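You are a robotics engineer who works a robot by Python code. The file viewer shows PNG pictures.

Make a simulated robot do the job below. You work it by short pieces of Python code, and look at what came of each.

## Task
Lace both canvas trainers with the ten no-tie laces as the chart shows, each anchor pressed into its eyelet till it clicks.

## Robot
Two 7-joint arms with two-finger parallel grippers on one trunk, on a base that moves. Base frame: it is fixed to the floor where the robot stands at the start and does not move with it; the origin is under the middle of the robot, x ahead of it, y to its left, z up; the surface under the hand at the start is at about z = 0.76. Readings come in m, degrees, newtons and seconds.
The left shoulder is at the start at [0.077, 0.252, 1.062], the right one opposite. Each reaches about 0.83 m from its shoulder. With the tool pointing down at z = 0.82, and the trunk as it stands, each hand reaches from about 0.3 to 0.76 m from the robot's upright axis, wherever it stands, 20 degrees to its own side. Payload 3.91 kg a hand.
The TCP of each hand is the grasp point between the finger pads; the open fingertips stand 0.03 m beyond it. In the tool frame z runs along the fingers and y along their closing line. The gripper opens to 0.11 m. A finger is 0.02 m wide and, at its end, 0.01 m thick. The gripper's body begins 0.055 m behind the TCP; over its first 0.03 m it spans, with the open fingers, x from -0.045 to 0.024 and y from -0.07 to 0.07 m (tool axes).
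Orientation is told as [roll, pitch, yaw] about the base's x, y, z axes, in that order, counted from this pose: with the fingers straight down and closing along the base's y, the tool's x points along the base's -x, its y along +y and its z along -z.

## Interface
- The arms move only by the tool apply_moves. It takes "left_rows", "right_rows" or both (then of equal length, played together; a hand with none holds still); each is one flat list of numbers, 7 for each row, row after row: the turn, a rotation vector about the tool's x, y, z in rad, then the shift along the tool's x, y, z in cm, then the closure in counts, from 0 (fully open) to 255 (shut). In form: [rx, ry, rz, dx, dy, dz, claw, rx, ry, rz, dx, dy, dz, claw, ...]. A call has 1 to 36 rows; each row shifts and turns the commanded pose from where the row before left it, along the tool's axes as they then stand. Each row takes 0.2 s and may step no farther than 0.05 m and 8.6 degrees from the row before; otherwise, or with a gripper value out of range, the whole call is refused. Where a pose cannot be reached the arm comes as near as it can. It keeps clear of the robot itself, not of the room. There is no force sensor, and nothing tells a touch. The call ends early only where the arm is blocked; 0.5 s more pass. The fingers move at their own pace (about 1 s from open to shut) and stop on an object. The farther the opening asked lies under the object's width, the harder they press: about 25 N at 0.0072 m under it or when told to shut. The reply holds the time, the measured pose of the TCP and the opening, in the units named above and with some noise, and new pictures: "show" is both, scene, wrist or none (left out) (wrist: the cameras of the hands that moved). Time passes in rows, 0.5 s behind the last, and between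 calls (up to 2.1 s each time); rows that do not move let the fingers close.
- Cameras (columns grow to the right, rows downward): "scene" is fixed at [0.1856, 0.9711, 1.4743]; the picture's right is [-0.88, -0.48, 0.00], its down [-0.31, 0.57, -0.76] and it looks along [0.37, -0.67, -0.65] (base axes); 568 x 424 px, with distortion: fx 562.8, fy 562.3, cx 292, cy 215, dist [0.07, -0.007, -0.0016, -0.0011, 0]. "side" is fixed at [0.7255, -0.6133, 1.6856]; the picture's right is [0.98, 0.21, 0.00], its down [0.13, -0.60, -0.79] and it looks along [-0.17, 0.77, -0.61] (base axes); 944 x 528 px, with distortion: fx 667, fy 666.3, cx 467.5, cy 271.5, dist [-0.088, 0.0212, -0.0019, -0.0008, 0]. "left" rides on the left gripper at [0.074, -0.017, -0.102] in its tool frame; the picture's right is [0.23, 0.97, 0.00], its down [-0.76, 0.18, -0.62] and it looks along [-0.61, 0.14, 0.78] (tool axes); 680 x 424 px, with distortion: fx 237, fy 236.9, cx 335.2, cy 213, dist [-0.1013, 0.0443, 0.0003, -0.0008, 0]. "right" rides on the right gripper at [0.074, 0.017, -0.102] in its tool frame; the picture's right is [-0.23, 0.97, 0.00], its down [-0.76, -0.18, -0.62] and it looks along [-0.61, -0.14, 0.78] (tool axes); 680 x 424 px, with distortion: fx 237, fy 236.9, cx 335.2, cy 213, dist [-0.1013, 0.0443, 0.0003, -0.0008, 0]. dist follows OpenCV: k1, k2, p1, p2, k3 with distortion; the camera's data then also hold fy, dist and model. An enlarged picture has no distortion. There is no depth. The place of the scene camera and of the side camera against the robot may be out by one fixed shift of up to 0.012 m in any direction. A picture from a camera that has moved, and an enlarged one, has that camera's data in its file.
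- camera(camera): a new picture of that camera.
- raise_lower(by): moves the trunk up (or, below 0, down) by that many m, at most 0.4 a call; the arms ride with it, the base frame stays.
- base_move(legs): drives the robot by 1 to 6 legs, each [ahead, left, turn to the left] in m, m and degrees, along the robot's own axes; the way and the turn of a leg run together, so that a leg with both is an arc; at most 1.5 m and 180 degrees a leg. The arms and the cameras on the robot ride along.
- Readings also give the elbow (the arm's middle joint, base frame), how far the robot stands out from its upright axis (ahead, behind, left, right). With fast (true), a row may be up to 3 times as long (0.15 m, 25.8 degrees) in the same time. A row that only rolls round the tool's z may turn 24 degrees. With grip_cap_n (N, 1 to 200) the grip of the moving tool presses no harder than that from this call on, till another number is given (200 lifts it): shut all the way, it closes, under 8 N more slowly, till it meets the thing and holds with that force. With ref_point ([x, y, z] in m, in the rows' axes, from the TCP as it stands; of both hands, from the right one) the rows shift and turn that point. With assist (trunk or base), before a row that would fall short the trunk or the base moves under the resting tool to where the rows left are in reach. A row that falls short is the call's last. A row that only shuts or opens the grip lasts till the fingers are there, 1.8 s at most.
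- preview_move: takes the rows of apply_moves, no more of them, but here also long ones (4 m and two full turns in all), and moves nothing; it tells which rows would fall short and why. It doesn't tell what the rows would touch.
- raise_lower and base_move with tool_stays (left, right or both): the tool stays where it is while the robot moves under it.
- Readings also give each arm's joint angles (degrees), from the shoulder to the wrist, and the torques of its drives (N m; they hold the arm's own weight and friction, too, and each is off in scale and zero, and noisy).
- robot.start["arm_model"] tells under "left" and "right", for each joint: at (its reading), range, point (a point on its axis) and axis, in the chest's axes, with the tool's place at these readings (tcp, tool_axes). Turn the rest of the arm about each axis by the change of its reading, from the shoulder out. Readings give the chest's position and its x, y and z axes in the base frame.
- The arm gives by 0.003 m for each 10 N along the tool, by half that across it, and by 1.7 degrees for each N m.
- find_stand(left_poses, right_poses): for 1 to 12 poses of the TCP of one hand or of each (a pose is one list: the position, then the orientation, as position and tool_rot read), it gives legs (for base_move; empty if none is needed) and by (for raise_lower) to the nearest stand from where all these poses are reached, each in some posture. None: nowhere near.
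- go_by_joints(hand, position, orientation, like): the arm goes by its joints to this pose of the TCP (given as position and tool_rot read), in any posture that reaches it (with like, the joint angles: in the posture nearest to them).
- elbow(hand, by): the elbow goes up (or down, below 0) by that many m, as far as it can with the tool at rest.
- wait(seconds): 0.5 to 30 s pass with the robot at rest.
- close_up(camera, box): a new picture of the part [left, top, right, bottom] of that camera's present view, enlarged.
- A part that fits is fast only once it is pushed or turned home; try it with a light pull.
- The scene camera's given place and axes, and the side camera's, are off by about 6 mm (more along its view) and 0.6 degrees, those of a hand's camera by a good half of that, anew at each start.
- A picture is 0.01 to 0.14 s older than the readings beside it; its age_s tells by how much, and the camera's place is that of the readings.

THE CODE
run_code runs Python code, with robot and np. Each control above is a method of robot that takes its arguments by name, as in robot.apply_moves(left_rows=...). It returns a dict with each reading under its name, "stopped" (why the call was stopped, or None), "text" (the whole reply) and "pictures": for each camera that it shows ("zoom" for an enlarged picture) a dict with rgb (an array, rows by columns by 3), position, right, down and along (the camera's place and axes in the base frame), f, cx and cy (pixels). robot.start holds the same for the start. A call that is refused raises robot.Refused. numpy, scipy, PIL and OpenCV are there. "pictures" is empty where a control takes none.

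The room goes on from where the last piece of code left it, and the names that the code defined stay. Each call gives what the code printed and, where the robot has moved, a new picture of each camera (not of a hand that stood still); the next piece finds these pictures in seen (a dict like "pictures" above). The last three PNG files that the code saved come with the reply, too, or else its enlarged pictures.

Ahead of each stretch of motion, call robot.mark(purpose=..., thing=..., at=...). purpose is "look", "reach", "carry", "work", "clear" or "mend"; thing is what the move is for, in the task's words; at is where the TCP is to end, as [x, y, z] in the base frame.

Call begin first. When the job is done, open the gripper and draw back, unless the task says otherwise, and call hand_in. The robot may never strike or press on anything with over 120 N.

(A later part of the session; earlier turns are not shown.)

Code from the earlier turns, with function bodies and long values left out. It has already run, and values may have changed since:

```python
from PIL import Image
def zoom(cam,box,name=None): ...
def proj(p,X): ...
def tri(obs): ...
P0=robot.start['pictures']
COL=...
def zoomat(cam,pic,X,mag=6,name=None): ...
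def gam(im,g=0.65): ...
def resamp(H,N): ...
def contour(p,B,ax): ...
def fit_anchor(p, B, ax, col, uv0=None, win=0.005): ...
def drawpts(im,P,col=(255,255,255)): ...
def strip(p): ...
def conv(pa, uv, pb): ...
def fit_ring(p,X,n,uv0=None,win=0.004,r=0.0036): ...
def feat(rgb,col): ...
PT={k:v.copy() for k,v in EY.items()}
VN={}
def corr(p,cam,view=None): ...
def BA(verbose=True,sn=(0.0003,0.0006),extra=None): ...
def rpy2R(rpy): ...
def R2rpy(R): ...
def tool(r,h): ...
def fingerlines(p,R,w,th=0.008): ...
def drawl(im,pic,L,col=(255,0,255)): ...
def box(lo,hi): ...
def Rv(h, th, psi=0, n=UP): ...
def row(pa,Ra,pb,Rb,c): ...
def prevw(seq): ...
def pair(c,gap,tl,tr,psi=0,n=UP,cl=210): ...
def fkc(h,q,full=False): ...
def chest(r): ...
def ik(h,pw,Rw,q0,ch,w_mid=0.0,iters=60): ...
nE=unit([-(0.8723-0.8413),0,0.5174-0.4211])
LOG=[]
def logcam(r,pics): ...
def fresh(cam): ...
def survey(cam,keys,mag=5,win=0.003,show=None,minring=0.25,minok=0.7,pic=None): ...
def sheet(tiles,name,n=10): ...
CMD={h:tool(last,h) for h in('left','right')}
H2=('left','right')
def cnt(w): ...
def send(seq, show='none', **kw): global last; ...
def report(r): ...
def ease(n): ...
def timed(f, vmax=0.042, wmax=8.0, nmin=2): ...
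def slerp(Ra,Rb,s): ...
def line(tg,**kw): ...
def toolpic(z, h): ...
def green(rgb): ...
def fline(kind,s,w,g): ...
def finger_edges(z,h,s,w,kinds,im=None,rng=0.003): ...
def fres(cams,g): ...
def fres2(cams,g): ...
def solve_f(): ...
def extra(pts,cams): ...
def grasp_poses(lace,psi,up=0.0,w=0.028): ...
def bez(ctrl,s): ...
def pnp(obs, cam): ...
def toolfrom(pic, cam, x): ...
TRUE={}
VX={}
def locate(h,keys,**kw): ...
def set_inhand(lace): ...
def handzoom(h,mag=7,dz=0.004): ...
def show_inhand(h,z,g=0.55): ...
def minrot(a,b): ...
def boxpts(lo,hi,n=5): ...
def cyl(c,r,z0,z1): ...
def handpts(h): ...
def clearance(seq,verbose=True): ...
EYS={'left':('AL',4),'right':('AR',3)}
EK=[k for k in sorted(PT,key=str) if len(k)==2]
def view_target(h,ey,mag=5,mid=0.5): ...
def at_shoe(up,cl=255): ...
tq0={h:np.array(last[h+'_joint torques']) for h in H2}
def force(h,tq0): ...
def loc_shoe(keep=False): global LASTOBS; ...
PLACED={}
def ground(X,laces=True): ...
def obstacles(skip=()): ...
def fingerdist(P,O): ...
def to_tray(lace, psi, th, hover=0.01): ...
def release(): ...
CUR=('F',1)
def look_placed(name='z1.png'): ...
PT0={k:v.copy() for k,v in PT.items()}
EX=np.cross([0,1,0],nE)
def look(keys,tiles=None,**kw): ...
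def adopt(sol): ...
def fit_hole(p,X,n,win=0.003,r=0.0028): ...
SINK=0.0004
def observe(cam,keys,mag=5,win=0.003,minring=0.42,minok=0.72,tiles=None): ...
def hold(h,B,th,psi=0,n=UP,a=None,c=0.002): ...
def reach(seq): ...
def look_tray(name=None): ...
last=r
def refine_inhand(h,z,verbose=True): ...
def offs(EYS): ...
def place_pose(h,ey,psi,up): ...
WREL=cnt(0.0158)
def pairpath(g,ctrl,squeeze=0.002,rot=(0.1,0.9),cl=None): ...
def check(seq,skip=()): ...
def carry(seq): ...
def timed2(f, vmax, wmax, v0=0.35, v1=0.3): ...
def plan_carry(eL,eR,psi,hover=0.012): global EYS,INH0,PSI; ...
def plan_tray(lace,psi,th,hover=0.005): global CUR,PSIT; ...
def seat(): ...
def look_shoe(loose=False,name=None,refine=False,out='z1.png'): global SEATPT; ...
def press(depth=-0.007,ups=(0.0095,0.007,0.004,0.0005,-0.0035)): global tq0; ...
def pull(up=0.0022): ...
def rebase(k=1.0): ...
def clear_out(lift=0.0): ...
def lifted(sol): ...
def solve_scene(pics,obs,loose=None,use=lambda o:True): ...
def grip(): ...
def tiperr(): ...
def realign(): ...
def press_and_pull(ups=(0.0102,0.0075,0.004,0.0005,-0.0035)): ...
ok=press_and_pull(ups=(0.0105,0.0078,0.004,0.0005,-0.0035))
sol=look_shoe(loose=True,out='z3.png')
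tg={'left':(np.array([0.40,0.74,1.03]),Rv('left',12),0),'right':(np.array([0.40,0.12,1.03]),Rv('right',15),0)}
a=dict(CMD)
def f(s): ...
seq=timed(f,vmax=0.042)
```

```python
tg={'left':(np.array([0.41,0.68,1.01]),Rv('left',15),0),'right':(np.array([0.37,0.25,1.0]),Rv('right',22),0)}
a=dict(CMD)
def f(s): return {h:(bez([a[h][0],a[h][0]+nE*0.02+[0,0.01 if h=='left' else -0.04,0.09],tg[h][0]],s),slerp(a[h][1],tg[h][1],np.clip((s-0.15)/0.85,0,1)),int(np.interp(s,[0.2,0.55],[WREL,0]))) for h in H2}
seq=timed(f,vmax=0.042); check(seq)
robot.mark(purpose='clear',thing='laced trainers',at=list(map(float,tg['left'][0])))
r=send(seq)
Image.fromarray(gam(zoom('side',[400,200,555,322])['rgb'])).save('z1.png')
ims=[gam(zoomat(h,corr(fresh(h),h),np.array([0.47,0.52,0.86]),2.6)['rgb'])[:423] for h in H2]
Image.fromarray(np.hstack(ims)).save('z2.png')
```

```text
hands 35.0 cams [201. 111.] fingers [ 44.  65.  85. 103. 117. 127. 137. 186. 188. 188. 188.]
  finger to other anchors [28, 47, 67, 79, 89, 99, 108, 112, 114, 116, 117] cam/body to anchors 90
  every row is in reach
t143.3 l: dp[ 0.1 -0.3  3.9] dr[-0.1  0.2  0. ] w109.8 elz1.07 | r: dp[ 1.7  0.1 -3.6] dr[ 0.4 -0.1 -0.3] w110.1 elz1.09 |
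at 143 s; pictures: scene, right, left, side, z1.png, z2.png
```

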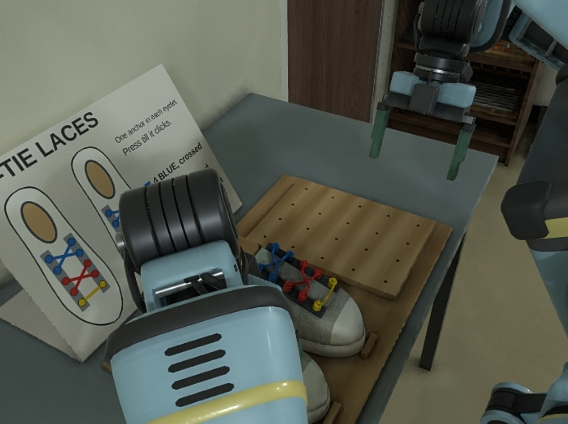

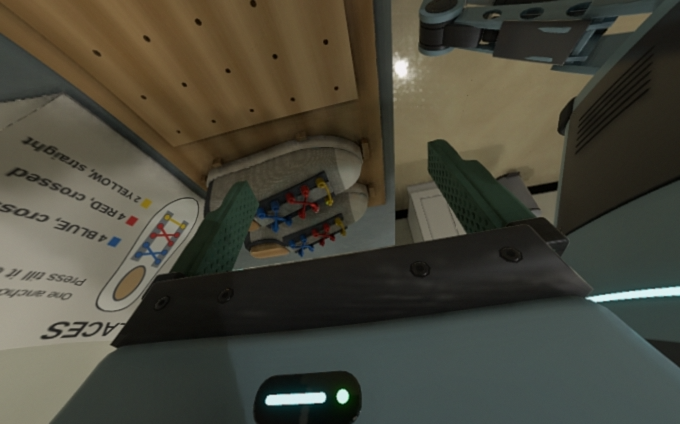

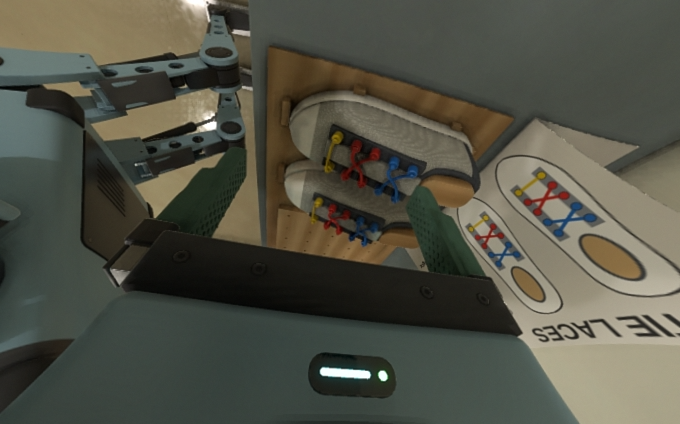

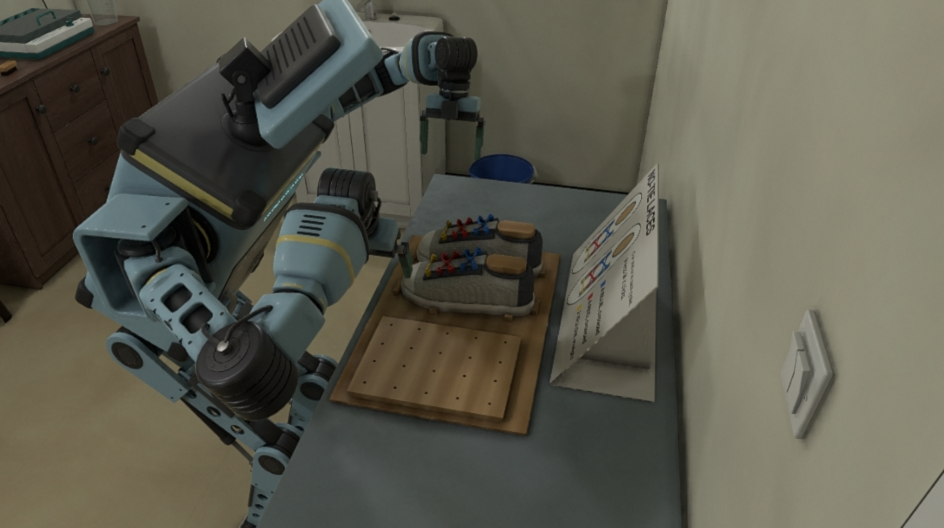

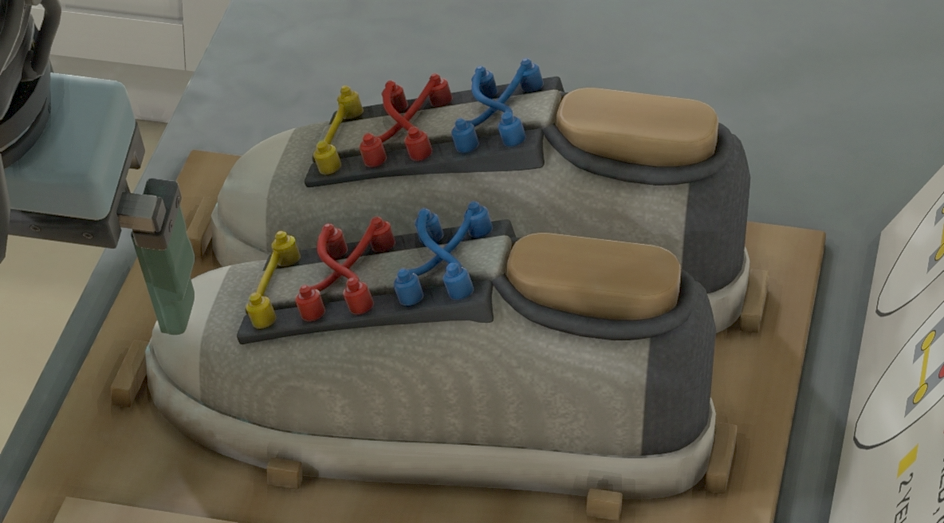

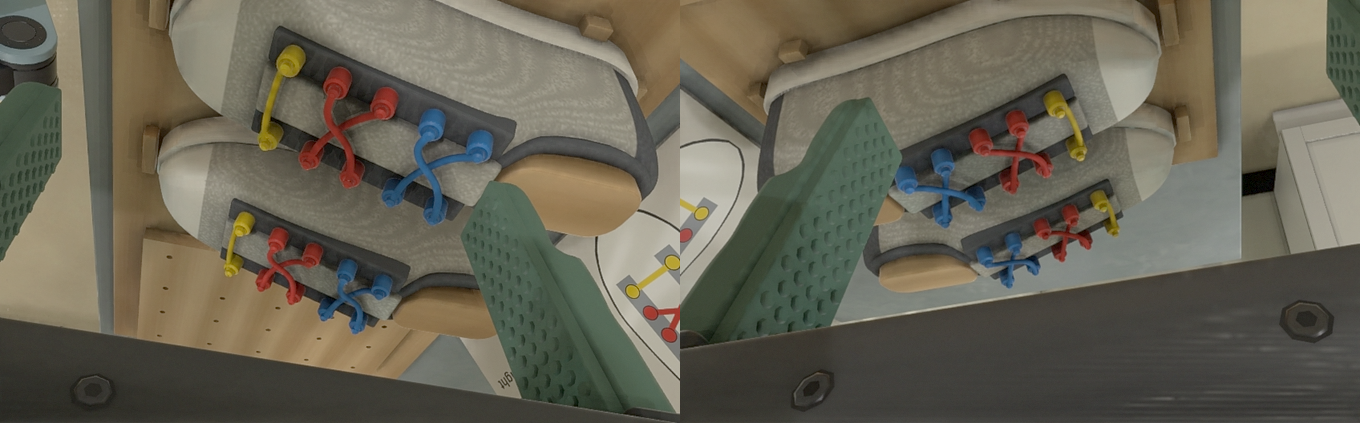

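```python
T=[]; pics,obs=look(EK,T,win=0.004,minok=0.62); sol=solve_scene(pics,obs); adopt(sol)
_,o2=[None,[]]
def observe_fixed(cam):
    out=[]
    for k in EK:
        if cam=='scene' and k[0][0]=='B': continue
        B=PT[k]-nE*SINK; z=zoomat(cam,corr(P0[cam],cam),B,7); zq=corr(z,cam)
        uv,s,dr,sd=fit_anchor(zq,B,nE,PLACED[k].replace('b','B'),win=0.004)
        if s>0.6: out.append((k,zq,uv+proj(zq,PT[k])[0]-proj(zq,B)[0]))
    return out
FX=observe_fixed('side')+observe_fixed('scene')
for k in EK:
    ob=[]
    for o in obs:
        if o['key']==k:
            VN[o['cam'],'tmp']=VX[o['cam']]; ob.append((corr(o['pic'],o['cam'],'tmp'),o['uv'])); del VN[o['cam'],'tmp']
    ob+=[(zq,uv) for kk,zq,uv in FX if kk==k]
    if len(ob)<2: print(k,'seen',len(ob)); continue
    X,res=tri(ob); d=X-PT[k]-nE*SINK
    print(k,PLACED[k],'views',len(ob),'along %.1f across %.1f up %.1f'%(d@EX*1000,d[1]*1000,d@nE*1000),(res*1000).round(1))
for s in 'AB':
    d=np.mean([PT[k]-PT0[k] for k in EK if k[0][0]==s],0); v=PT[s+'L',4]-PT[s+'L',0]
    print(s,'shift mm',(d*1000).round(1),'yaw',np.degrees(np.arctan2(v[1],v[0])).round(1))
sheet(T,'z1.png')
Image.fromarray(gam(zoom('scene',[245,232,345,322])['rgb'])).save('z2.png')
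```

```text
fit rms 0.28 n [20, 20] true-cmd [[-0.2, -0.1, 2.3], [1.6, 0.7, -3.8]] [('A', [0.0, -0.0, -0.1], [-0.2, -0.3, -0.0]), ('B', [0.0, 0.0, -0.1], [0.3, -0.3, 0.0])]
('AL', 0) y views 4 along 0.4 across 0.2 up -0.8 [0.3 0.4 0.4 0.3]
('AL', 1) r views 4 along 0.5 across -0.0 up -0.6 [0.3 0.3 0.2 0.3]
('AL', 2) r views 4 along 0.4 across 0.1 up -0.7 [0.4 0.3 0.4 0.3]
('AL', 3) b views 4 along 0.4 across 0.1 up -0.2 [0.4 0.3 0.3 0.3]
('AL', 4) b views 3 along 0.1 across 0.1 up -0.7 [0.3 0.2 0.5]
('AR', 0) y views 4 along 0.1 across -0.5 up -1.1 [0.4 0.3 0.4 0.3]
('AR', 1) r views 4 along 0.6 across -0.3 up -0.8 [0.4 0.4 0.4 0.3]
('AR', 2) r views 4 along -0.2 across 0.1 up -1.0 [0.4 0.3 0.3 0.3]
('AR', 3) b views 4 along 0.5 across 0.0 up -0.2 [0.3 0.4 0.3 0.4]
('AR', 4) b views 4 along -0.3 across 0.4 up -0.8 [0.4 0.4 0.3 0.4]
('BL', 0) y views 3 along 0.2 across 1.0 up -0.2 [0.3 0.3 0.6]
('BL', 1) r views 3 along 0.5 across 0.1 up -0.5 [0.3 0.2 0.4]
('BL', 2) r views 3 along 0.2 across 0.3 up -0.7 [0.3 0.3 0.6]
('BL', 3) b views 3 along 0.3 across 0.2 up -0.7 [0.2 0.3 0.4]
('BL', 4) b views 3 along 0.2 across 0.4 up -0.4 [0.3 0.3 0.6]
('BR', 0) y views 3 along 0.2 across -0.4 up -0.6 [0.3 0.3 0.5]
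('BR', 1) r views 3 along 0.5 across -0.3 up -0.4 [0.3 0.3 0.5]
('BR', 2) r views 3 along 0.1 across -0.4 up -0.6 [0.3 0.2 0.5]
('BR', 3) b views 3 along 0.3 across -0.2 up -0.5 [0.3 0.3 0.5]
('BR', 4) b views 3 along -0.0 across -0.0 up -0.9 [0.2 0.4 0.5]
A shift mm [ 0.6 -0.4  0. ] yaw 1.0
B shift mm [ 1.   1.7 -0. ] yaw 0.1
at 143 s; pictures: z1.png, z2.png
```

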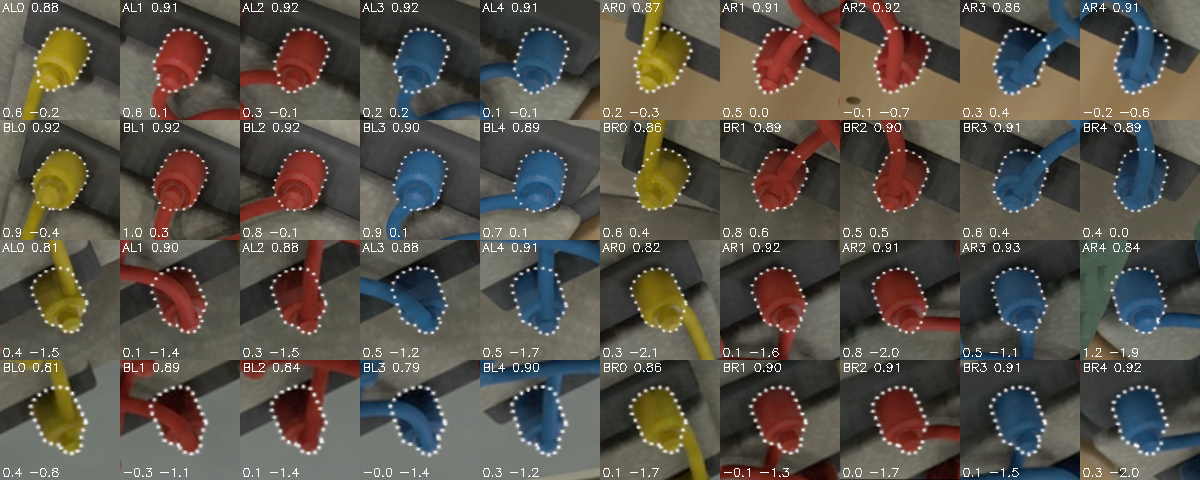

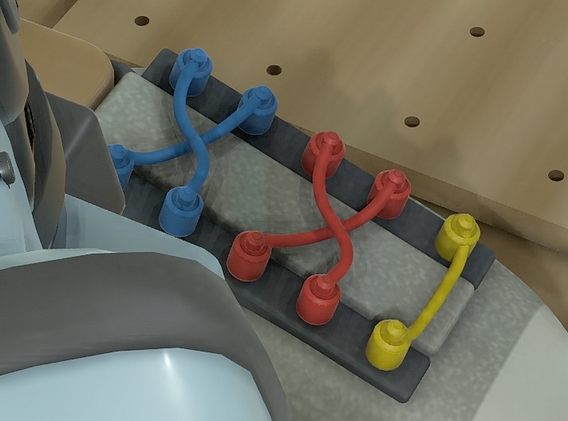

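```python
KEY=('AR',3); X3=PT[KEY]+EX*0.0005-nE*0.0002
WN=cnt(0.0153)
def test_pose(up,c): return {'right':hold('right',X3+nE*up,25,-12,nE,a=0.005,c=0.002)+(c,)}
rebase()
g=test_pose(0.026,WN); a=dict(CMD)
def f(s): return {'right':(bez([a['right'][0],g['right'][0]+nE*0.06+[0,-0.02,0],g['right'][0]],s),slerp(a['right'][1],g['right'][1],min(1,s/0.8)),WN)}
seq=timed2(f,0.036,6,0.4,0.3)+[test_pose(u,WN) for u in(0.018,0.0135,0.012)]
full=[dict(s,left=CMD['left']+(0,)) for s in seq]; clearance(full); O=obstacles()
print([round(float(1000*fingerdist(s['right'],O)),1) for s in seq],'at grip',round(1000*fingerdist(test_pose(0,WN)['right'],obstacles([KEY])),1)); print(send(seq,preview=True)['text'])
robot.mark(purpose='reach',thing='shifted blue anchor, to try it with a light pull',at=list(map(float,test_pose(0,WN)['right'][0])))
r=send(seq); assert not r['stopped']
def look_test(name,loose=None):
    T=[]; pics,obs=look({'left':EK,'right':[k for k in EK if k[0][0]=='A']},T,win=0.004,minok=0.68); sol=solve_scene(pics,obs,loose=loose,use=lambda o:o['key']!=KEY)
    p,R=TRUE['right']; Xn=sol['move']['A'](X3); print('  anchor in tool',(R.T@(Xn-p)*1000).round(1),'planned',(test_pose(0,0)['right'][1].T@(X3-test_pose(0,0)['right'][0])*1000).round(1))
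    z=zoom('right',[278,132,392,203]); Image.fromarray(gam(z['rgb'],0.55)).save(name); return sol,z,obs
sol,z,obs=look_test('z1.png')
print([(o['cam'][0],o['key'],rr.round(1).tolist()) for o,rr in zip(obs,sol['res']) if o['cam']=='right'])
```

```text
hands 224.0 cams [314. 148.] fingers [182. 179. 173. 165. 155.  74.  54.  38.  29.  20.  16.  14.]
[183.4, 164.6, 138.9, 112.8, 87.5, 61.5, 37.8, 21.9, 13.5, 7.6, 4.9, 4.3] at grip 1.6
every row is in reach
t146.0 l: dp[ 0.5 -0.3  1.8] dr[-0.1  0.2  0. ] w109.8 elz1.07 | r: dp[-0.1 -0.5  3.5] dr[0.1 0.1 0.2] w15.1 elz1.05 | 
 fit rms 0.27 n [19, 7] true-cmd [[0.6, -0.0, 0.2], [-0.2, 0.1, 3.4]] [('A', [0.0, 0.0, -0.1], [0.7, -0.1, -0.0]), ('B', [-0.0, 0.0, -0.0], [0.7, -0.1, 0.0])]
  anchor in tool [13.3 -0.  47.9] planned [ 6.3  0.  33.9]
[('r', ('AL', 0), [0.2, -0.1]), ('r', ('AL', 1), [0.2, -0.2]), ('r', ('AL', 2), [0.1, -0.1]), ('r', ('AR', 0), [0.1, 0.4]), ('r', ('AR', 1), [0.5, 0.1]), ('r', ('AR', 2), [-0.3, 0.2]), ('r', ('AR', 3), [0.1, -0.7]), ('r', ('AR', 4), [-0.6, 0.1])]
at 146 s; pictures: scene, right, side, z1.png
```

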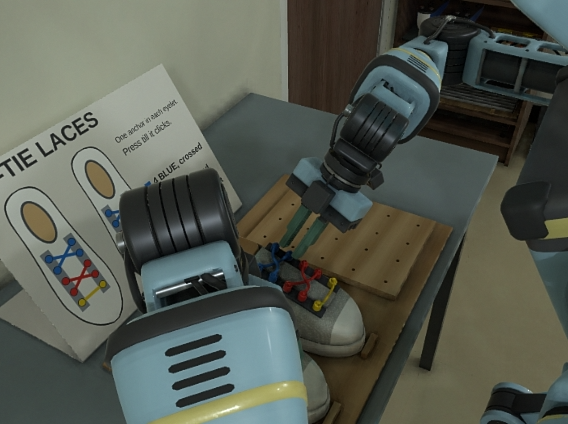

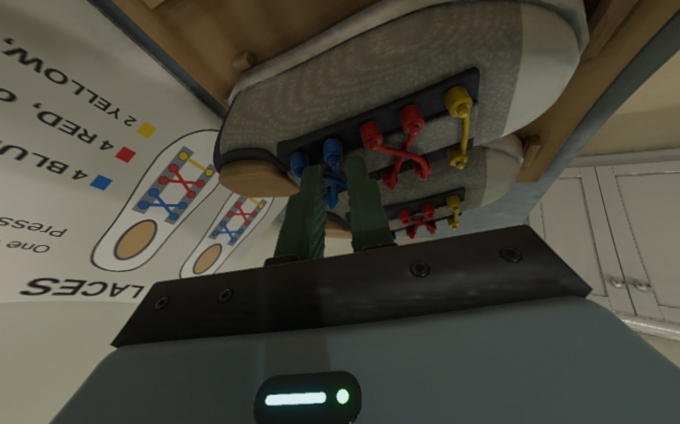

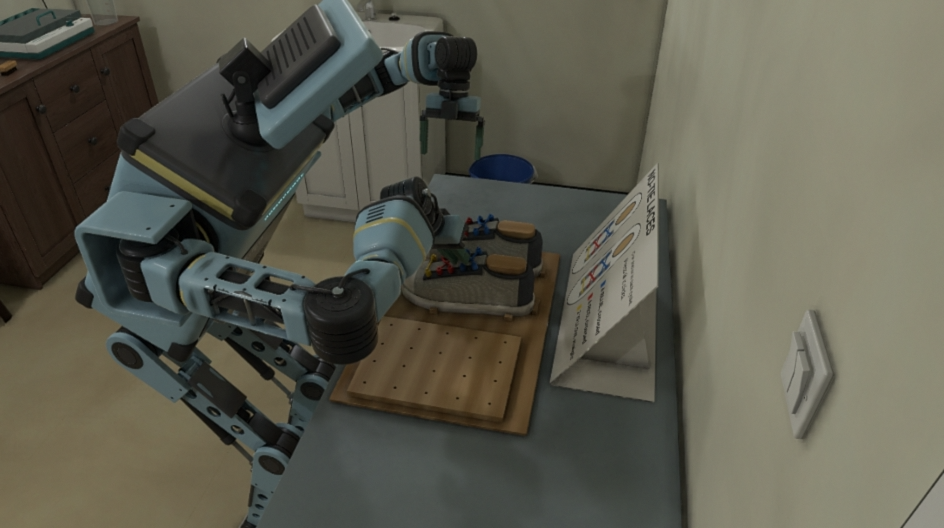

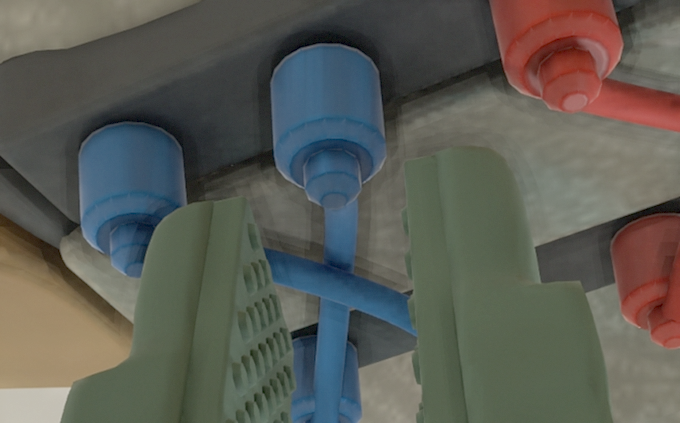

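```python
sol,z,obs=look_test('z0.png')
print('rms',sol['rms'],'x',np.round(sol['x'],4))
print(last['text'])
```

```text
fit rms 0.26 n [19, 7] true-cmd [[0.6, -0.0, 0.2], [-0.2, 0.1, 3.4]] [('A', [0.0, 0.0, -0.1], [0.7, -0.1, -0.0]), ('B', [-0.0, 0.0, -0.0], [0.7, -0.1, 0.0])]
  anchor in tool [13.3 -0.  47.9] planned [ 6.3  0.  33.9]
rms 0.2620559581315214 x [-0.0003  0.0003 -0.      0.      0.0001 -0.0002 -0.0001  0.0003  0.0001  0.0005  0.0006 -0.0005  0.0001  0.     -0.0017  0.0007 -0.0001 -0.
 -0.0001  0.     -0.0005  0.0007 -0.0001  0.    ]
time_s: 146.0
left_position: [0.4101, 0.6796, 1.0141]
left_tool_rot: [-0.2, -15.1, -89.9]
left_width: 0.1098
left_joint angles: [118.6, 75.2, -61.1, 117.0, 112.5, -102.3, -42.7]
left_joint torques: [10.11, 2.14, 6.12, -0.31, 0.24, 0.37, 0.01]
left_elbow: [0.1893, 0.9022, 1.0741]
right_position: [0.4784, 0.4176, 0.9098]
right_tool_rot: [-19.6, -27.5, 86.9]
right_width: 0.0151
right_joint angles: [120.5, 14.4, -87.4, 109.3, 64.5, -69.7, 16.7]
right_joint torques: [12.31, 0.1, 9.88, 0.31, -0.42, 0.35, 0.05]
right_elbow: [0.4071, 0.0321, 1.0534]
right joints allow a turn about the tool's z of: [200.0, -200.0]
trunk travel left (down, up): [-0.325, 0.189]
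robot x, y, heading: [0.0037, 0.3369, 0.0]
stands out: [0.512, 0.311, 0.64, 0.359]
chest position: [0.06, 0.3361, 1.0746]
chest axes: [[0.8464, -0.0004, -0.5325], [0.0005, 1.0, 0.0], [0.5325, -0.0003, 0.8464]]
at 146 s; pictures: z0.png
```

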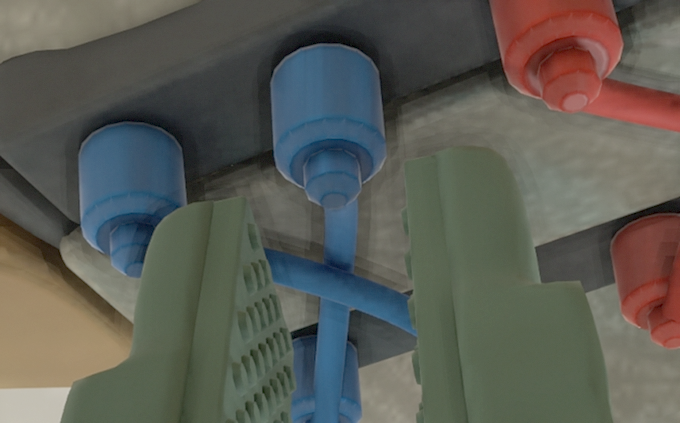

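```python
X3=sol['move']['A'](X3); adopt(sol); rebase()
robot.mark(purpose='reach',thing='blue lace anchor (check by a light pull)',at=[float(v) for v in test_pose(0,0)['right'][0]])
r=send([test_pose(u,WN) for u in (0.009,0.004,0.001,0.0)]+[test_pose(0,255)])
tq0={h:np.array(last[h+'_joint torques']) for h in H2}
print(last['right_width'])
sol,z1,obs=look_test('z1.png')
```

```text
t147.5 l: dp[-0.  -0.1  1.5] dr[-0.1  0.2  0. ] w109.8 elz1.07 | r: dp[-0.7 -3.2  0.5] dr[0.3 0.2 0.2] w10.6 elz1.05 | 
0.0106
 fit rms 0.27 n [19, 6] true-cmd [[0.1, -0.0, 0.1], [-1.9, -1.3, 0.2]] [('A', [0.0, 0.0, -0.1], [-0.1, -0.3, -0.0]), ('B', [-0.0, 0.0, -0.0], [-0.1, -0.2, 0.0])]
  anchor in tool [ 5.6 -1.4 35.1] planned [ 6.3  0.  33.9]
at 148 s; pictures: scene, right, side, z1.png
```

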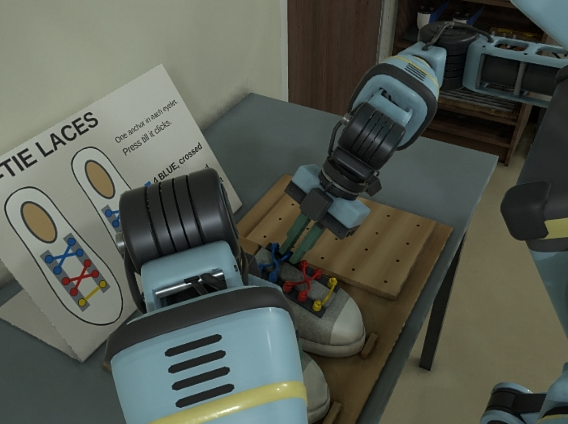

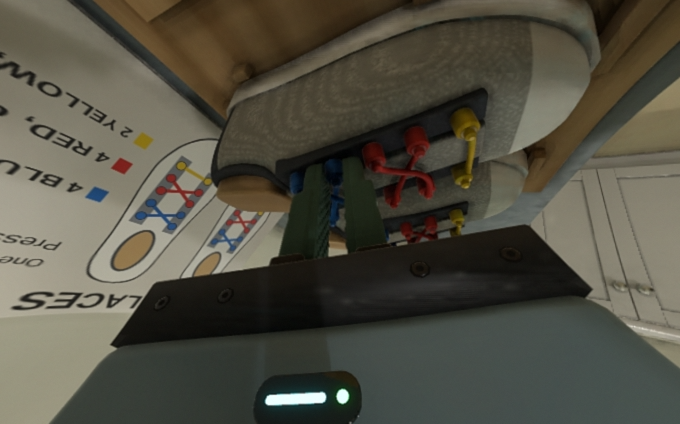

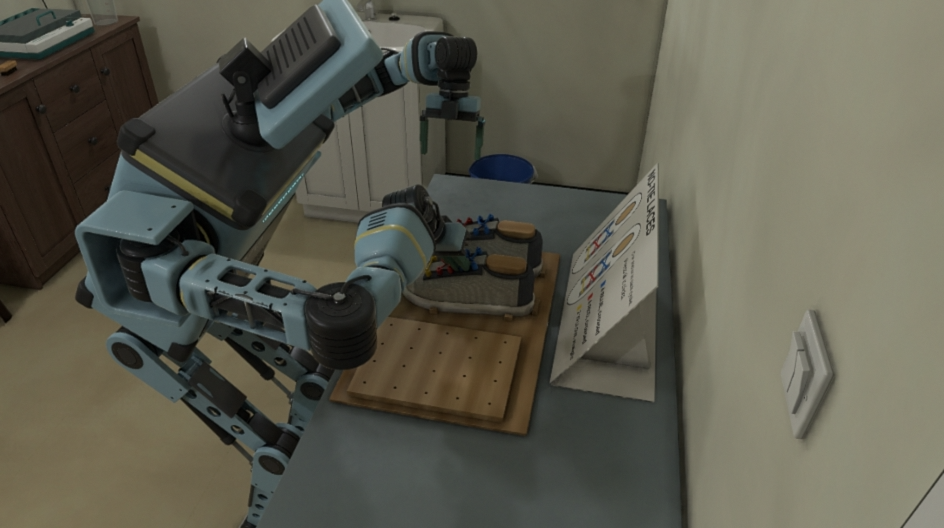

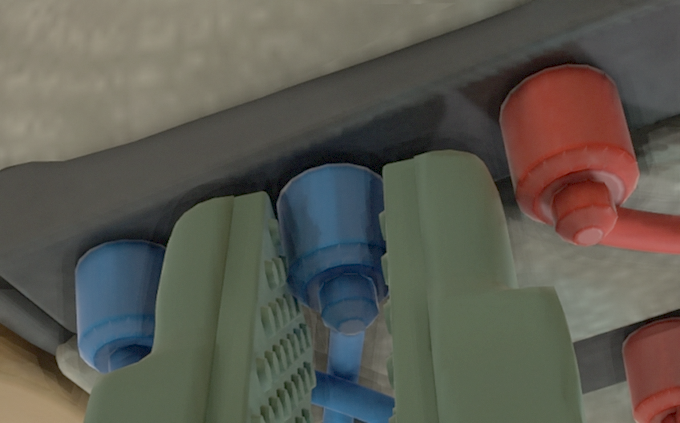

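```python
robot.mark(purpose='work',thing='blue lace anchor: light pull',at=[float(v) for v in test_pose(0.003,0)['right'][0]])
r=send([test_pose(0.003,255)])
print('force',force('right',tq0), last['right_width'])
sol2,z2,obs=look_test('z2.png',loose='A')
a=gam(z1['rgb'],0.55); b=gam(z2['rgb'],0.55)
Image.fromarray(np.vstack([a,b])).save('z12.png')
```

```text
t148.1 l: dp[ 0.4 -0.   1.3] dr[-0.1  0.2  0. ] w109.8 elz1.07 | r: dp[-0.2 -0.7 -0.8] dr[0.  0.3 0.2] w10.6 elz1.05 | 
force [2.3 1.3 4.6] 0.0106
 fit rms 0.22 n [19, 6] true-cmd [[0.9, 0.2, -0.4], [0.2, -1.7, -2.5]] [('A', [0.5, 0.2, -0.0], [0.6, -0.4, -0.8]), ('B', [-0.0, 0.0, -0.0], [0.4, 0.2, 0.0])]
  anchor in tool [ 5.8 -0.8 36.1] planned [ 6.3  0.  33.9]
at 148 s; pictures: scene, side, z2.png, z12.png
```

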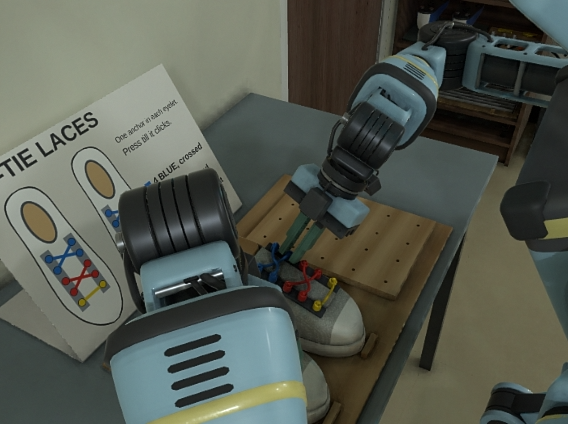

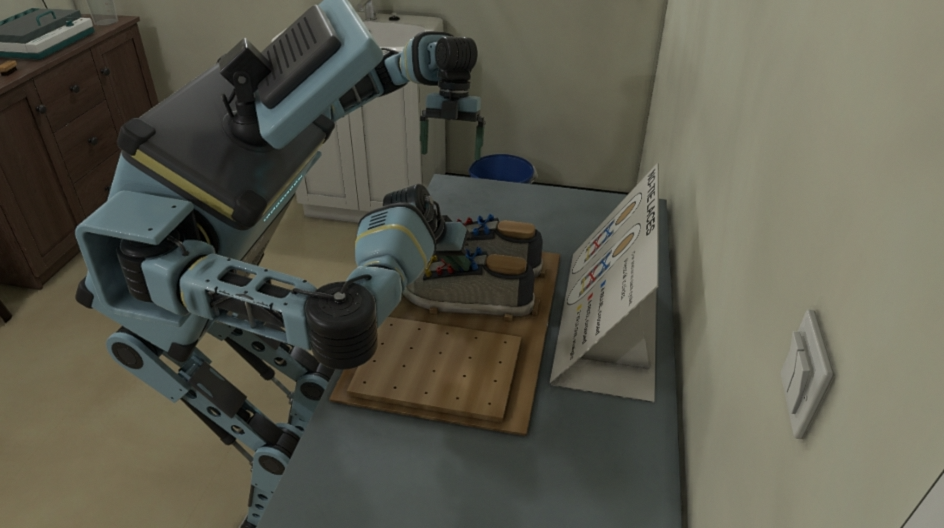

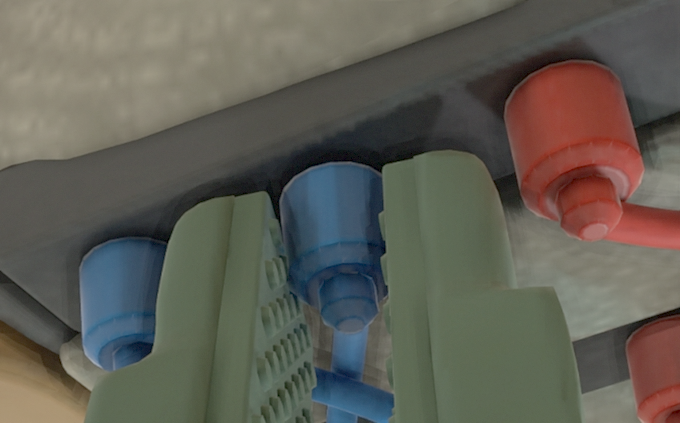

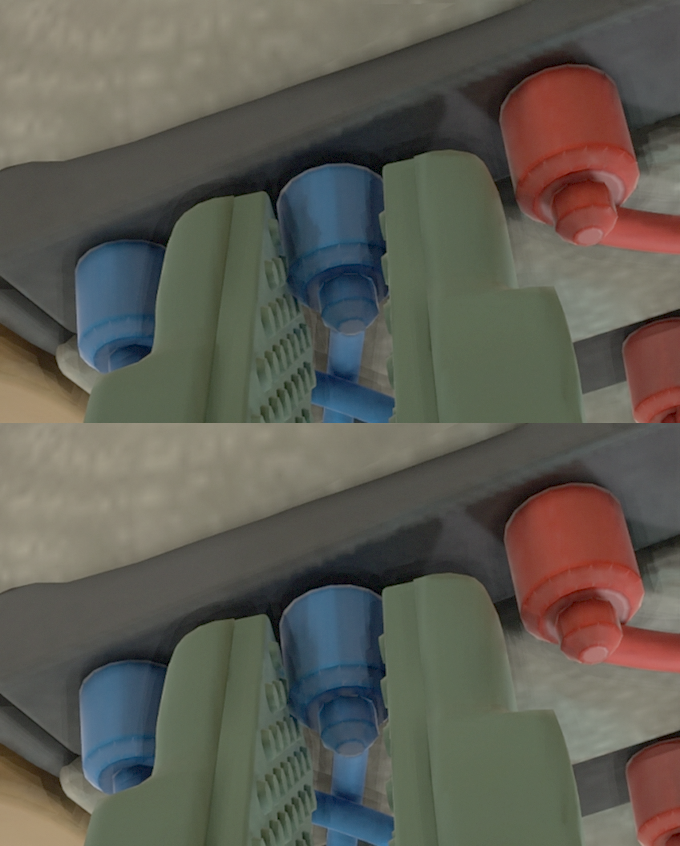

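```python
robot.mark(purpose='work',thing='blue lace anchor: light pull',at=[float(v) for v in test_pose(0.0052,0)['right'][0]])
r=send([test_pose(0.0052,255)])
print('force',force('right',tq0), last['right_width'])
sol3,z3,obs=look_test('z3.png',loose='A')
a=gam(z1['rgb'],0.55); b=gam(z3['rgb'],0.55)
Image.fromarray(np.vstack([a,b])).save('z13.png')
```

```text
t148.7 l: dp[ 0.4 -0.  -0.6] dr[-0.1  0.2  0. ] w109.8 elz1.07 | r: dp[-0.9 -0.2 -0.4] dr[0.  0.1 0.1] w10.3 elz1.05 | 
force [ 1.  -0.   6.6] 0.0103
 fit rms 0.23 n [19, 6] true-cmd [[0.8, 1.0, -0.5], [0.2, -1.7, -1.9]] [('A', [-0.2, 0.3, -0.2], [0.6, 0.4, -0.4]), ('B', [-0.0, 0.0, 0.0], [0.1, 0.6, 0.0])]
  anchor in tool [ 6.1 -0.5 38.4] planned [ 6.3  0.  33.9]
at 149 s; pictures: scene, side, z3.png, z13.png
```

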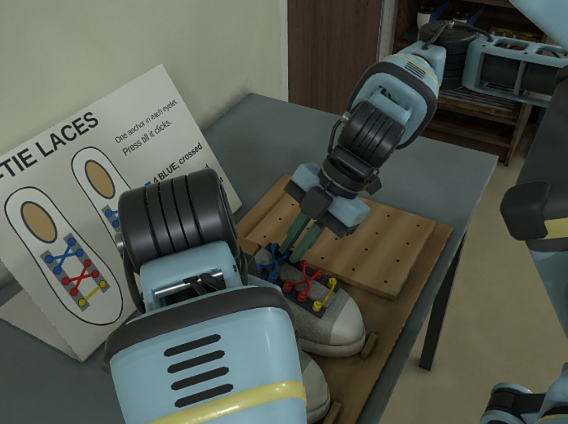

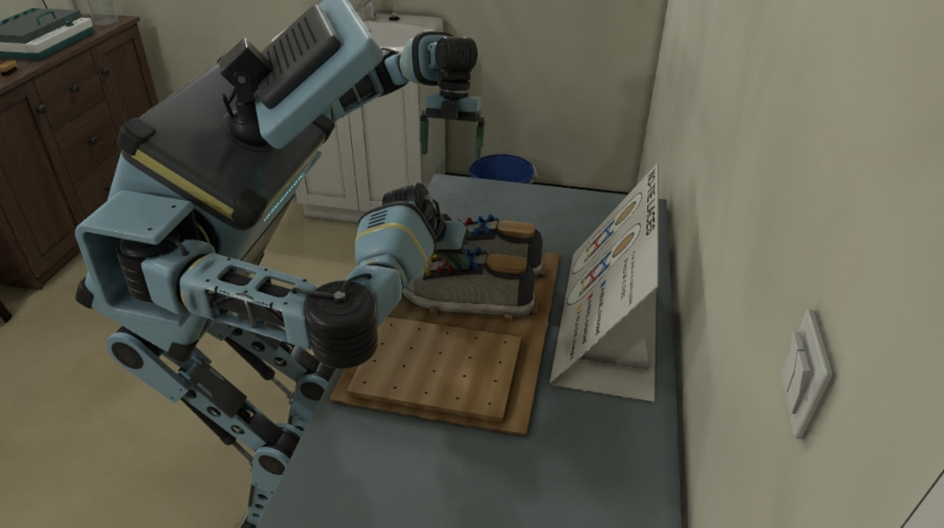

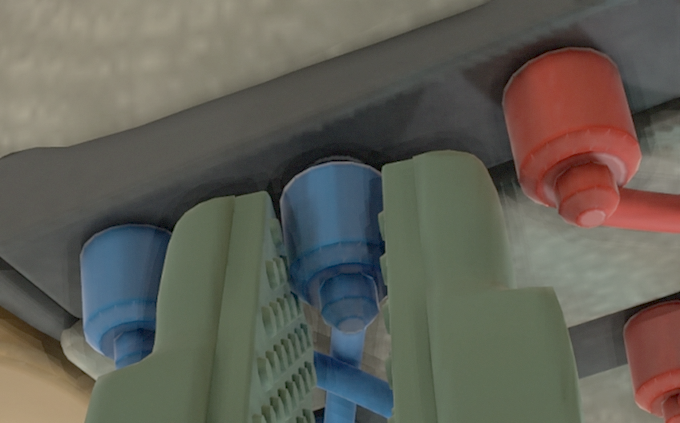

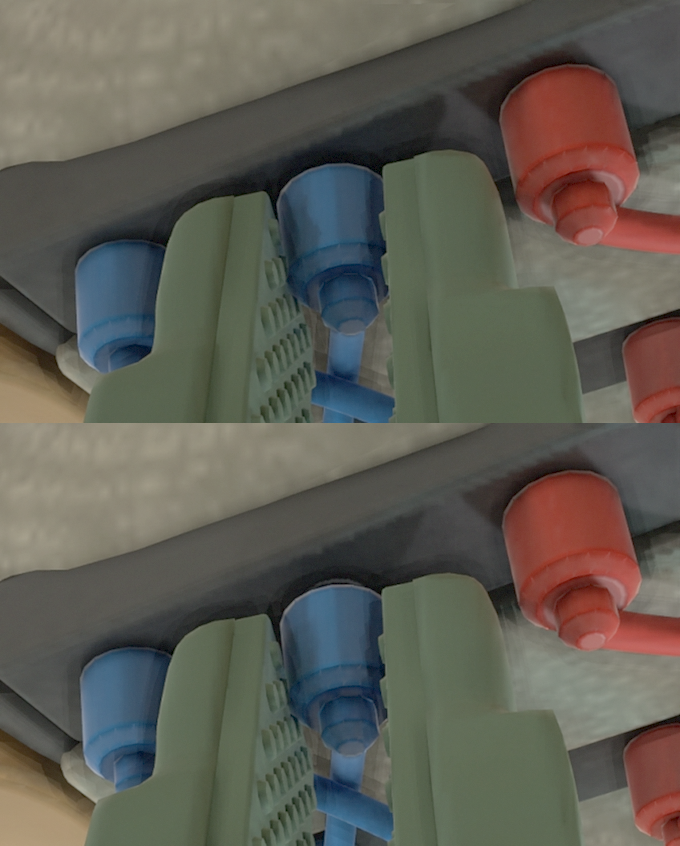

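```python
import os,glob,types
fs=sorted(glob.glob('*.png'),key=os.path.getmtime)
print(fs)
names=[k for k,v in globals().items() if isinstance(v,types.FunctionType)]
print(names)
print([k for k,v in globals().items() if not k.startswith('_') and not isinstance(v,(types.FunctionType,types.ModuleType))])
z=zoom('right',[312,146,356,174]); Image.fromarray(gam(z['rgb'],0.5)).save('zz.png')
```

```text
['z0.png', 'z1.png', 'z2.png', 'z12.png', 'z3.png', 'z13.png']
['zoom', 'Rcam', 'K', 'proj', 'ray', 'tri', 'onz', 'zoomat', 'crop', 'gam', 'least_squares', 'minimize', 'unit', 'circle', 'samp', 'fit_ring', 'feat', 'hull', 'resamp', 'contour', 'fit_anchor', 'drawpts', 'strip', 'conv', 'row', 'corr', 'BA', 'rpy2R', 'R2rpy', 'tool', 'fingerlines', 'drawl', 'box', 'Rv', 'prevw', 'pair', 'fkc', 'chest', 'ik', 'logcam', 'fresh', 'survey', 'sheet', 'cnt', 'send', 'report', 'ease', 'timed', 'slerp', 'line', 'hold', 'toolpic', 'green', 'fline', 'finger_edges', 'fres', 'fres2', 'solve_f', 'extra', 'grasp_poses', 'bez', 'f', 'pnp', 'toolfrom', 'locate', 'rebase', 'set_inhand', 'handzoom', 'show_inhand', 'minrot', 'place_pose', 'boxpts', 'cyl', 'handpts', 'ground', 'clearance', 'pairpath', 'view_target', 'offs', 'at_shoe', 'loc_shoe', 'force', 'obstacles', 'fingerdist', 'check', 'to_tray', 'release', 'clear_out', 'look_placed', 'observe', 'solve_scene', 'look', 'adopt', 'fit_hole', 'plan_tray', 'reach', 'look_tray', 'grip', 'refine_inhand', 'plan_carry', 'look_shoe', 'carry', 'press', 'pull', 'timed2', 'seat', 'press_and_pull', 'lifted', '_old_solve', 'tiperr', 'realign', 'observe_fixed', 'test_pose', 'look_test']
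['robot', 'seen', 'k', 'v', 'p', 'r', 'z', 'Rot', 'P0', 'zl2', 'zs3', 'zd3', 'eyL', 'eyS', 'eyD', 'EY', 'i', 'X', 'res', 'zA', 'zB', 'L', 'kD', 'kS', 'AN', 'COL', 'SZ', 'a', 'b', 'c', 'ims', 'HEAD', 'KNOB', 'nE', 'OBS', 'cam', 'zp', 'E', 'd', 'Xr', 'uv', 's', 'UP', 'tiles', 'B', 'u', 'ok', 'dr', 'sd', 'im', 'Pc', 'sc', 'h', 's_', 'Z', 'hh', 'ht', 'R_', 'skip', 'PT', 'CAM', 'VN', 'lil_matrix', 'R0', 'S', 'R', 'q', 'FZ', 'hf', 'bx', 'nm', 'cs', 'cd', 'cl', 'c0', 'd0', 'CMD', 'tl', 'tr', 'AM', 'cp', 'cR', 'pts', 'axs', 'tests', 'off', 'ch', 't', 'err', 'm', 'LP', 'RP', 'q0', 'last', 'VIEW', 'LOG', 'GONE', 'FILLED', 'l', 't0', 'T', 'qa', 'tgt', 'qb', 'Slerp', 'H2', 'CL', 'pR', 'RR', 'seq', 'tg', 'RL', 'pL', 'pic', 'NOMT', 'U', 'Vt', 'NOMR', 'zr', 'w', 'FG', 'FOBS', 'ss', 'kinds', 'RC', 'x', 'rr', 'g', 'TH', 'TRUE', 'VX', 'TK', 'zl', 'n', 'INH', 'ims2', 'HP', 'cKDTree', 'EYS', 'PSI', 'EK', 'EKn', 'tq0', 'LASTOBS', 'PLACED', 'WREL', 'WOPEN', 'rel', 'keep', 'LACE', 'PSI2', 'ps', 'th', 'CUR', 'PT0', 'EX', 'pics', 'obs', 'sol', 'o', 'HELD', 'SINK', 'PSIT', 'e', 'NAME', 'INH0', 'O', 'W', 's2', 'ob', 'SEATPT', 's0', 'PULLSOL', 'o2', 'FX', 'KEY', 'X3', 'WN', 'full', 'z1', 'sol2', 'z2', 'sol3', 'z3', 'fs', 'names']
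at 149 s; pictures: zz.png
```

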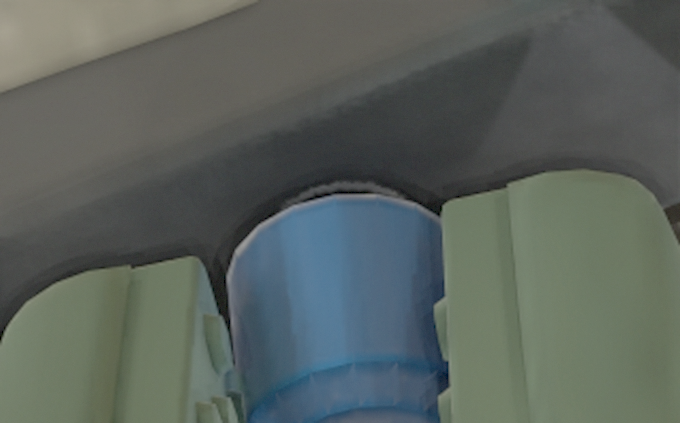

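```python
r=robot.camera(camera='right'); print(r.keys()); print(r['text'])
print(tq0['right'], last['right_joint torques'])
print(len(LOG), type(LOG[0]) if LOG else None)
```

```text
dict_keys(['stopped', 'text', 'taken', 'pictures'])
taken
[12.63  0.44 10.02  1.   -0.35  0.32  0.04] [14.59, -0.55, 13.59, 1.43, -0.73, 0.75, 0.04]
9 <class 'tuple'>
at 149 s; pictures: none, as the robot has not moved
```

```python
robot.mark(purpose='work',thing='blue lace anchor: light pull',at=[float(v) for v in test_pose(0.0085,0)['right'][0]])
r=send([test_pose(0.0085,255)])
print('force',force('right',tq0), last['right_width'], last['right_joint torques'])
sol4,z4,obs=look_test('z4.png',loose='A')
a=gam(z3['rgb'],0.55); b=gam(z4['rgb'],0.55)
Image.fromarray(np.vstack([a,b])).save('z34.png')
```

```text
t149.4 l: dp[ 0.1 -0.1 -0.6] dr[-0.1  0.2  0. ] w109.8 elz1.07 | r: dp[ 0.1 -1.1  0.6] dr[0.2 0.1 0.2] w10.4 elz1.05 | 
force [ 2.3  1.5 -2.6] 0.0104 [12.31, 0.74, 9.7, 0.11, -0.88, 0.29, -0.01]
 fit rms 0.24 n [19, 7] true-cmd [[0.4, 1.0, -0.6], [-0.5, -2.1, -0.1]] [('A', [0.4, 0.1, -0.5], [0.1, -0.8, -1.2]), ('B', [-0.0, 0.0, 0.1], [0.1, 0.9, -0.0])]
  anchor in tool [ 9.8  0.1 43.3] planned [ 6.3  0.  33.9]
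at 149 s; pictures: scene, right, side, z4.png, z34.png
```

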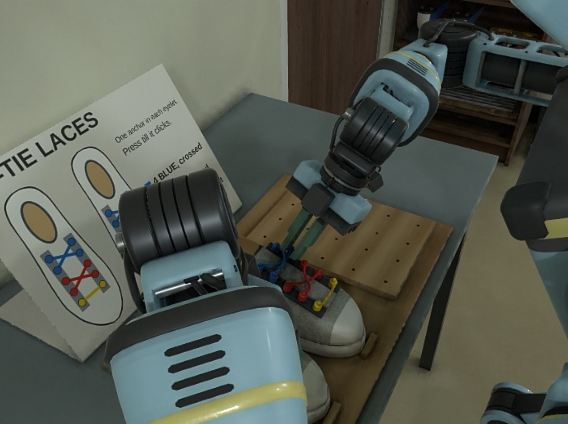

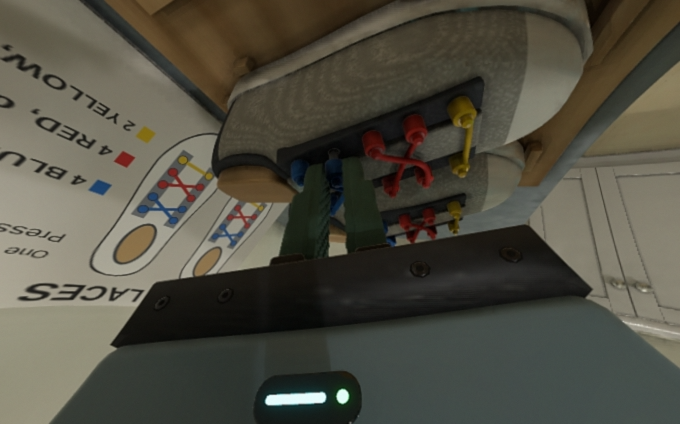

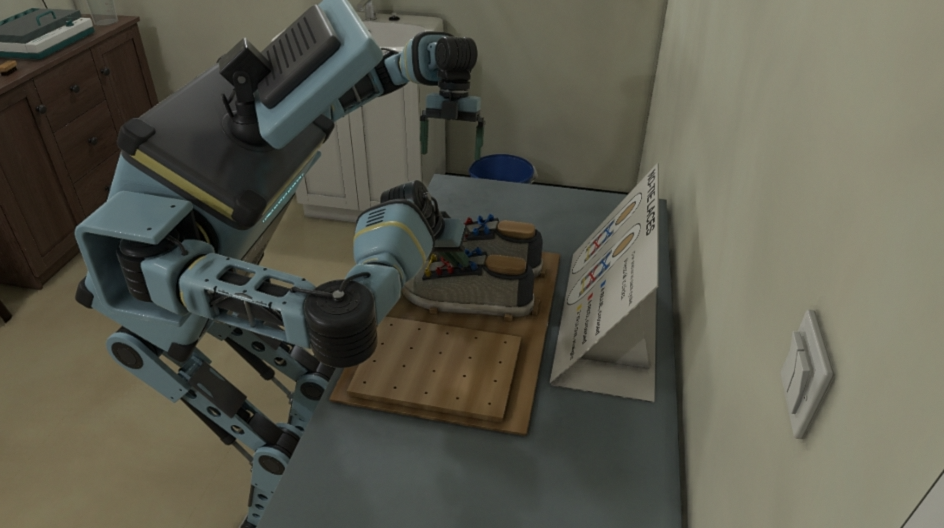

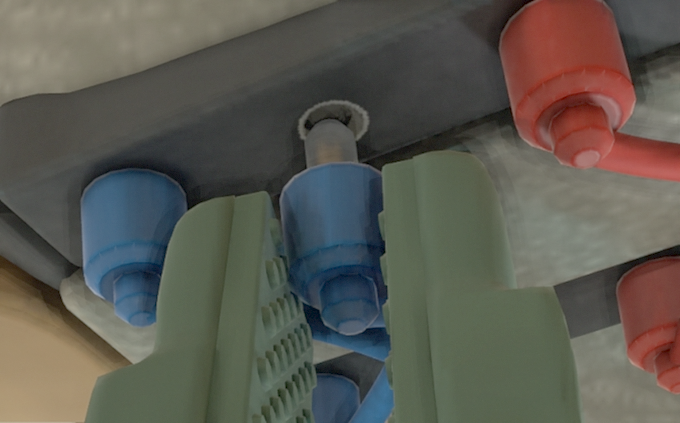

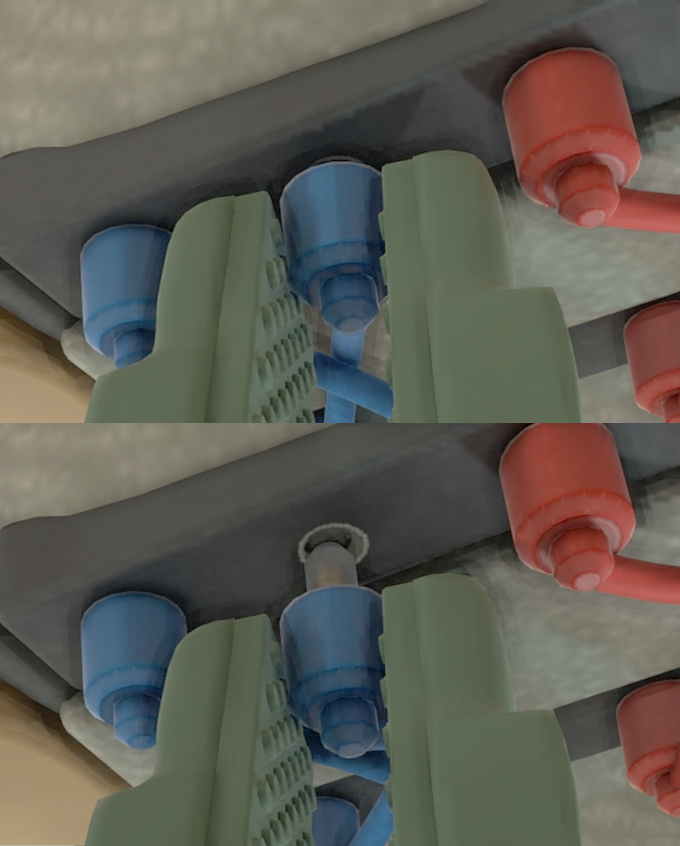

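```python
robot.mark(purpose='mend',thing='blue lace anchor: lift clear of the eyelet',at=[float(v) for v in test_pose(0.0135,0)['right'][0]])
r=send([test_pose(0.0135,255)])
print('force',force('right',tq0), last['right_width'], last['right_joint torques'])
tqF={h:np.array(last[h+'_joint torques']) for h in H2}
PLACED_AR3=PLACED.pop(KEY)
T=[]; pics,obs=look({'left':EK,'right':[k for k in EK if k[0][0]=='A']},T,win=0.004,minok=0.68,minring=0.36); sol5=solve_scene(pics,obs)
print([(o['cam'],o['key'],o['kind'],rr.round(2)) for o,rr in zip(obs,sol5['res']) if o['key']==KEY])
print(COL, CUR, PLACED_AR3)
p,R=TRUE['right']; print('eyelet in tool',(R.T@(sol5['move']['A'](PT[KEY])-p)*1000).round(1), 'X3',(R.T@(sol5['move']['A'](X3)-p)*1000).round(1),'n',(R.T@nE).round(3))
z5=zoom('right',[278,122,392,193]); Image.fromarray(gam(z5['rgb'],0.55)).save('z5.png')
print(SINK)
```

```text
t150.0 l: dp[-0.1 -0.1 -0.5] dr[-0.   0.2  0. ] w109.8 elz1.07 | r: dp[-2.  -2.  -0.4] dr[0.1 0.  0. ] w10.3 elz1.05 | 
force [ 0.5  0.5 -0.3] 0.0103 [12.93, -0.31, 10.08, 0.65, -0.44, 0.26, 0.07]
 fit rms 0.27 n [19, 8] true-cmd [[-0.1, 1.1, -0.2], [-1.7, -1.6, -0.2]] [('A', [0.0, -0.0, -0.4], [-0.6, 0.3, -0.0]), ('B', [-0.0, 0.0, 0.1], [-0.2, 0.7, 0.0])]
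[('right', ('AR', 3), 'ring', array([-0.03, -0.03]))]
{('N', 0): 'r', ('N', 1): 'b', ('N', 2): 'y', ('N', 3): 'b', ('N', 4): 'r', ('F', 0): 'r', ('F', 1): 'b', ('F', 2): 'r', ('F', 3): 'b', ('F', 4): 'y'} ('F', 4) b
eyelet in tool [10.5 -0.2 46.8] X3 [10.5 -0.7 47. ] n [-0.426  0.003 -0.905]
0.0004
at 150 s; pictures: scene, right, side, z5.png
```

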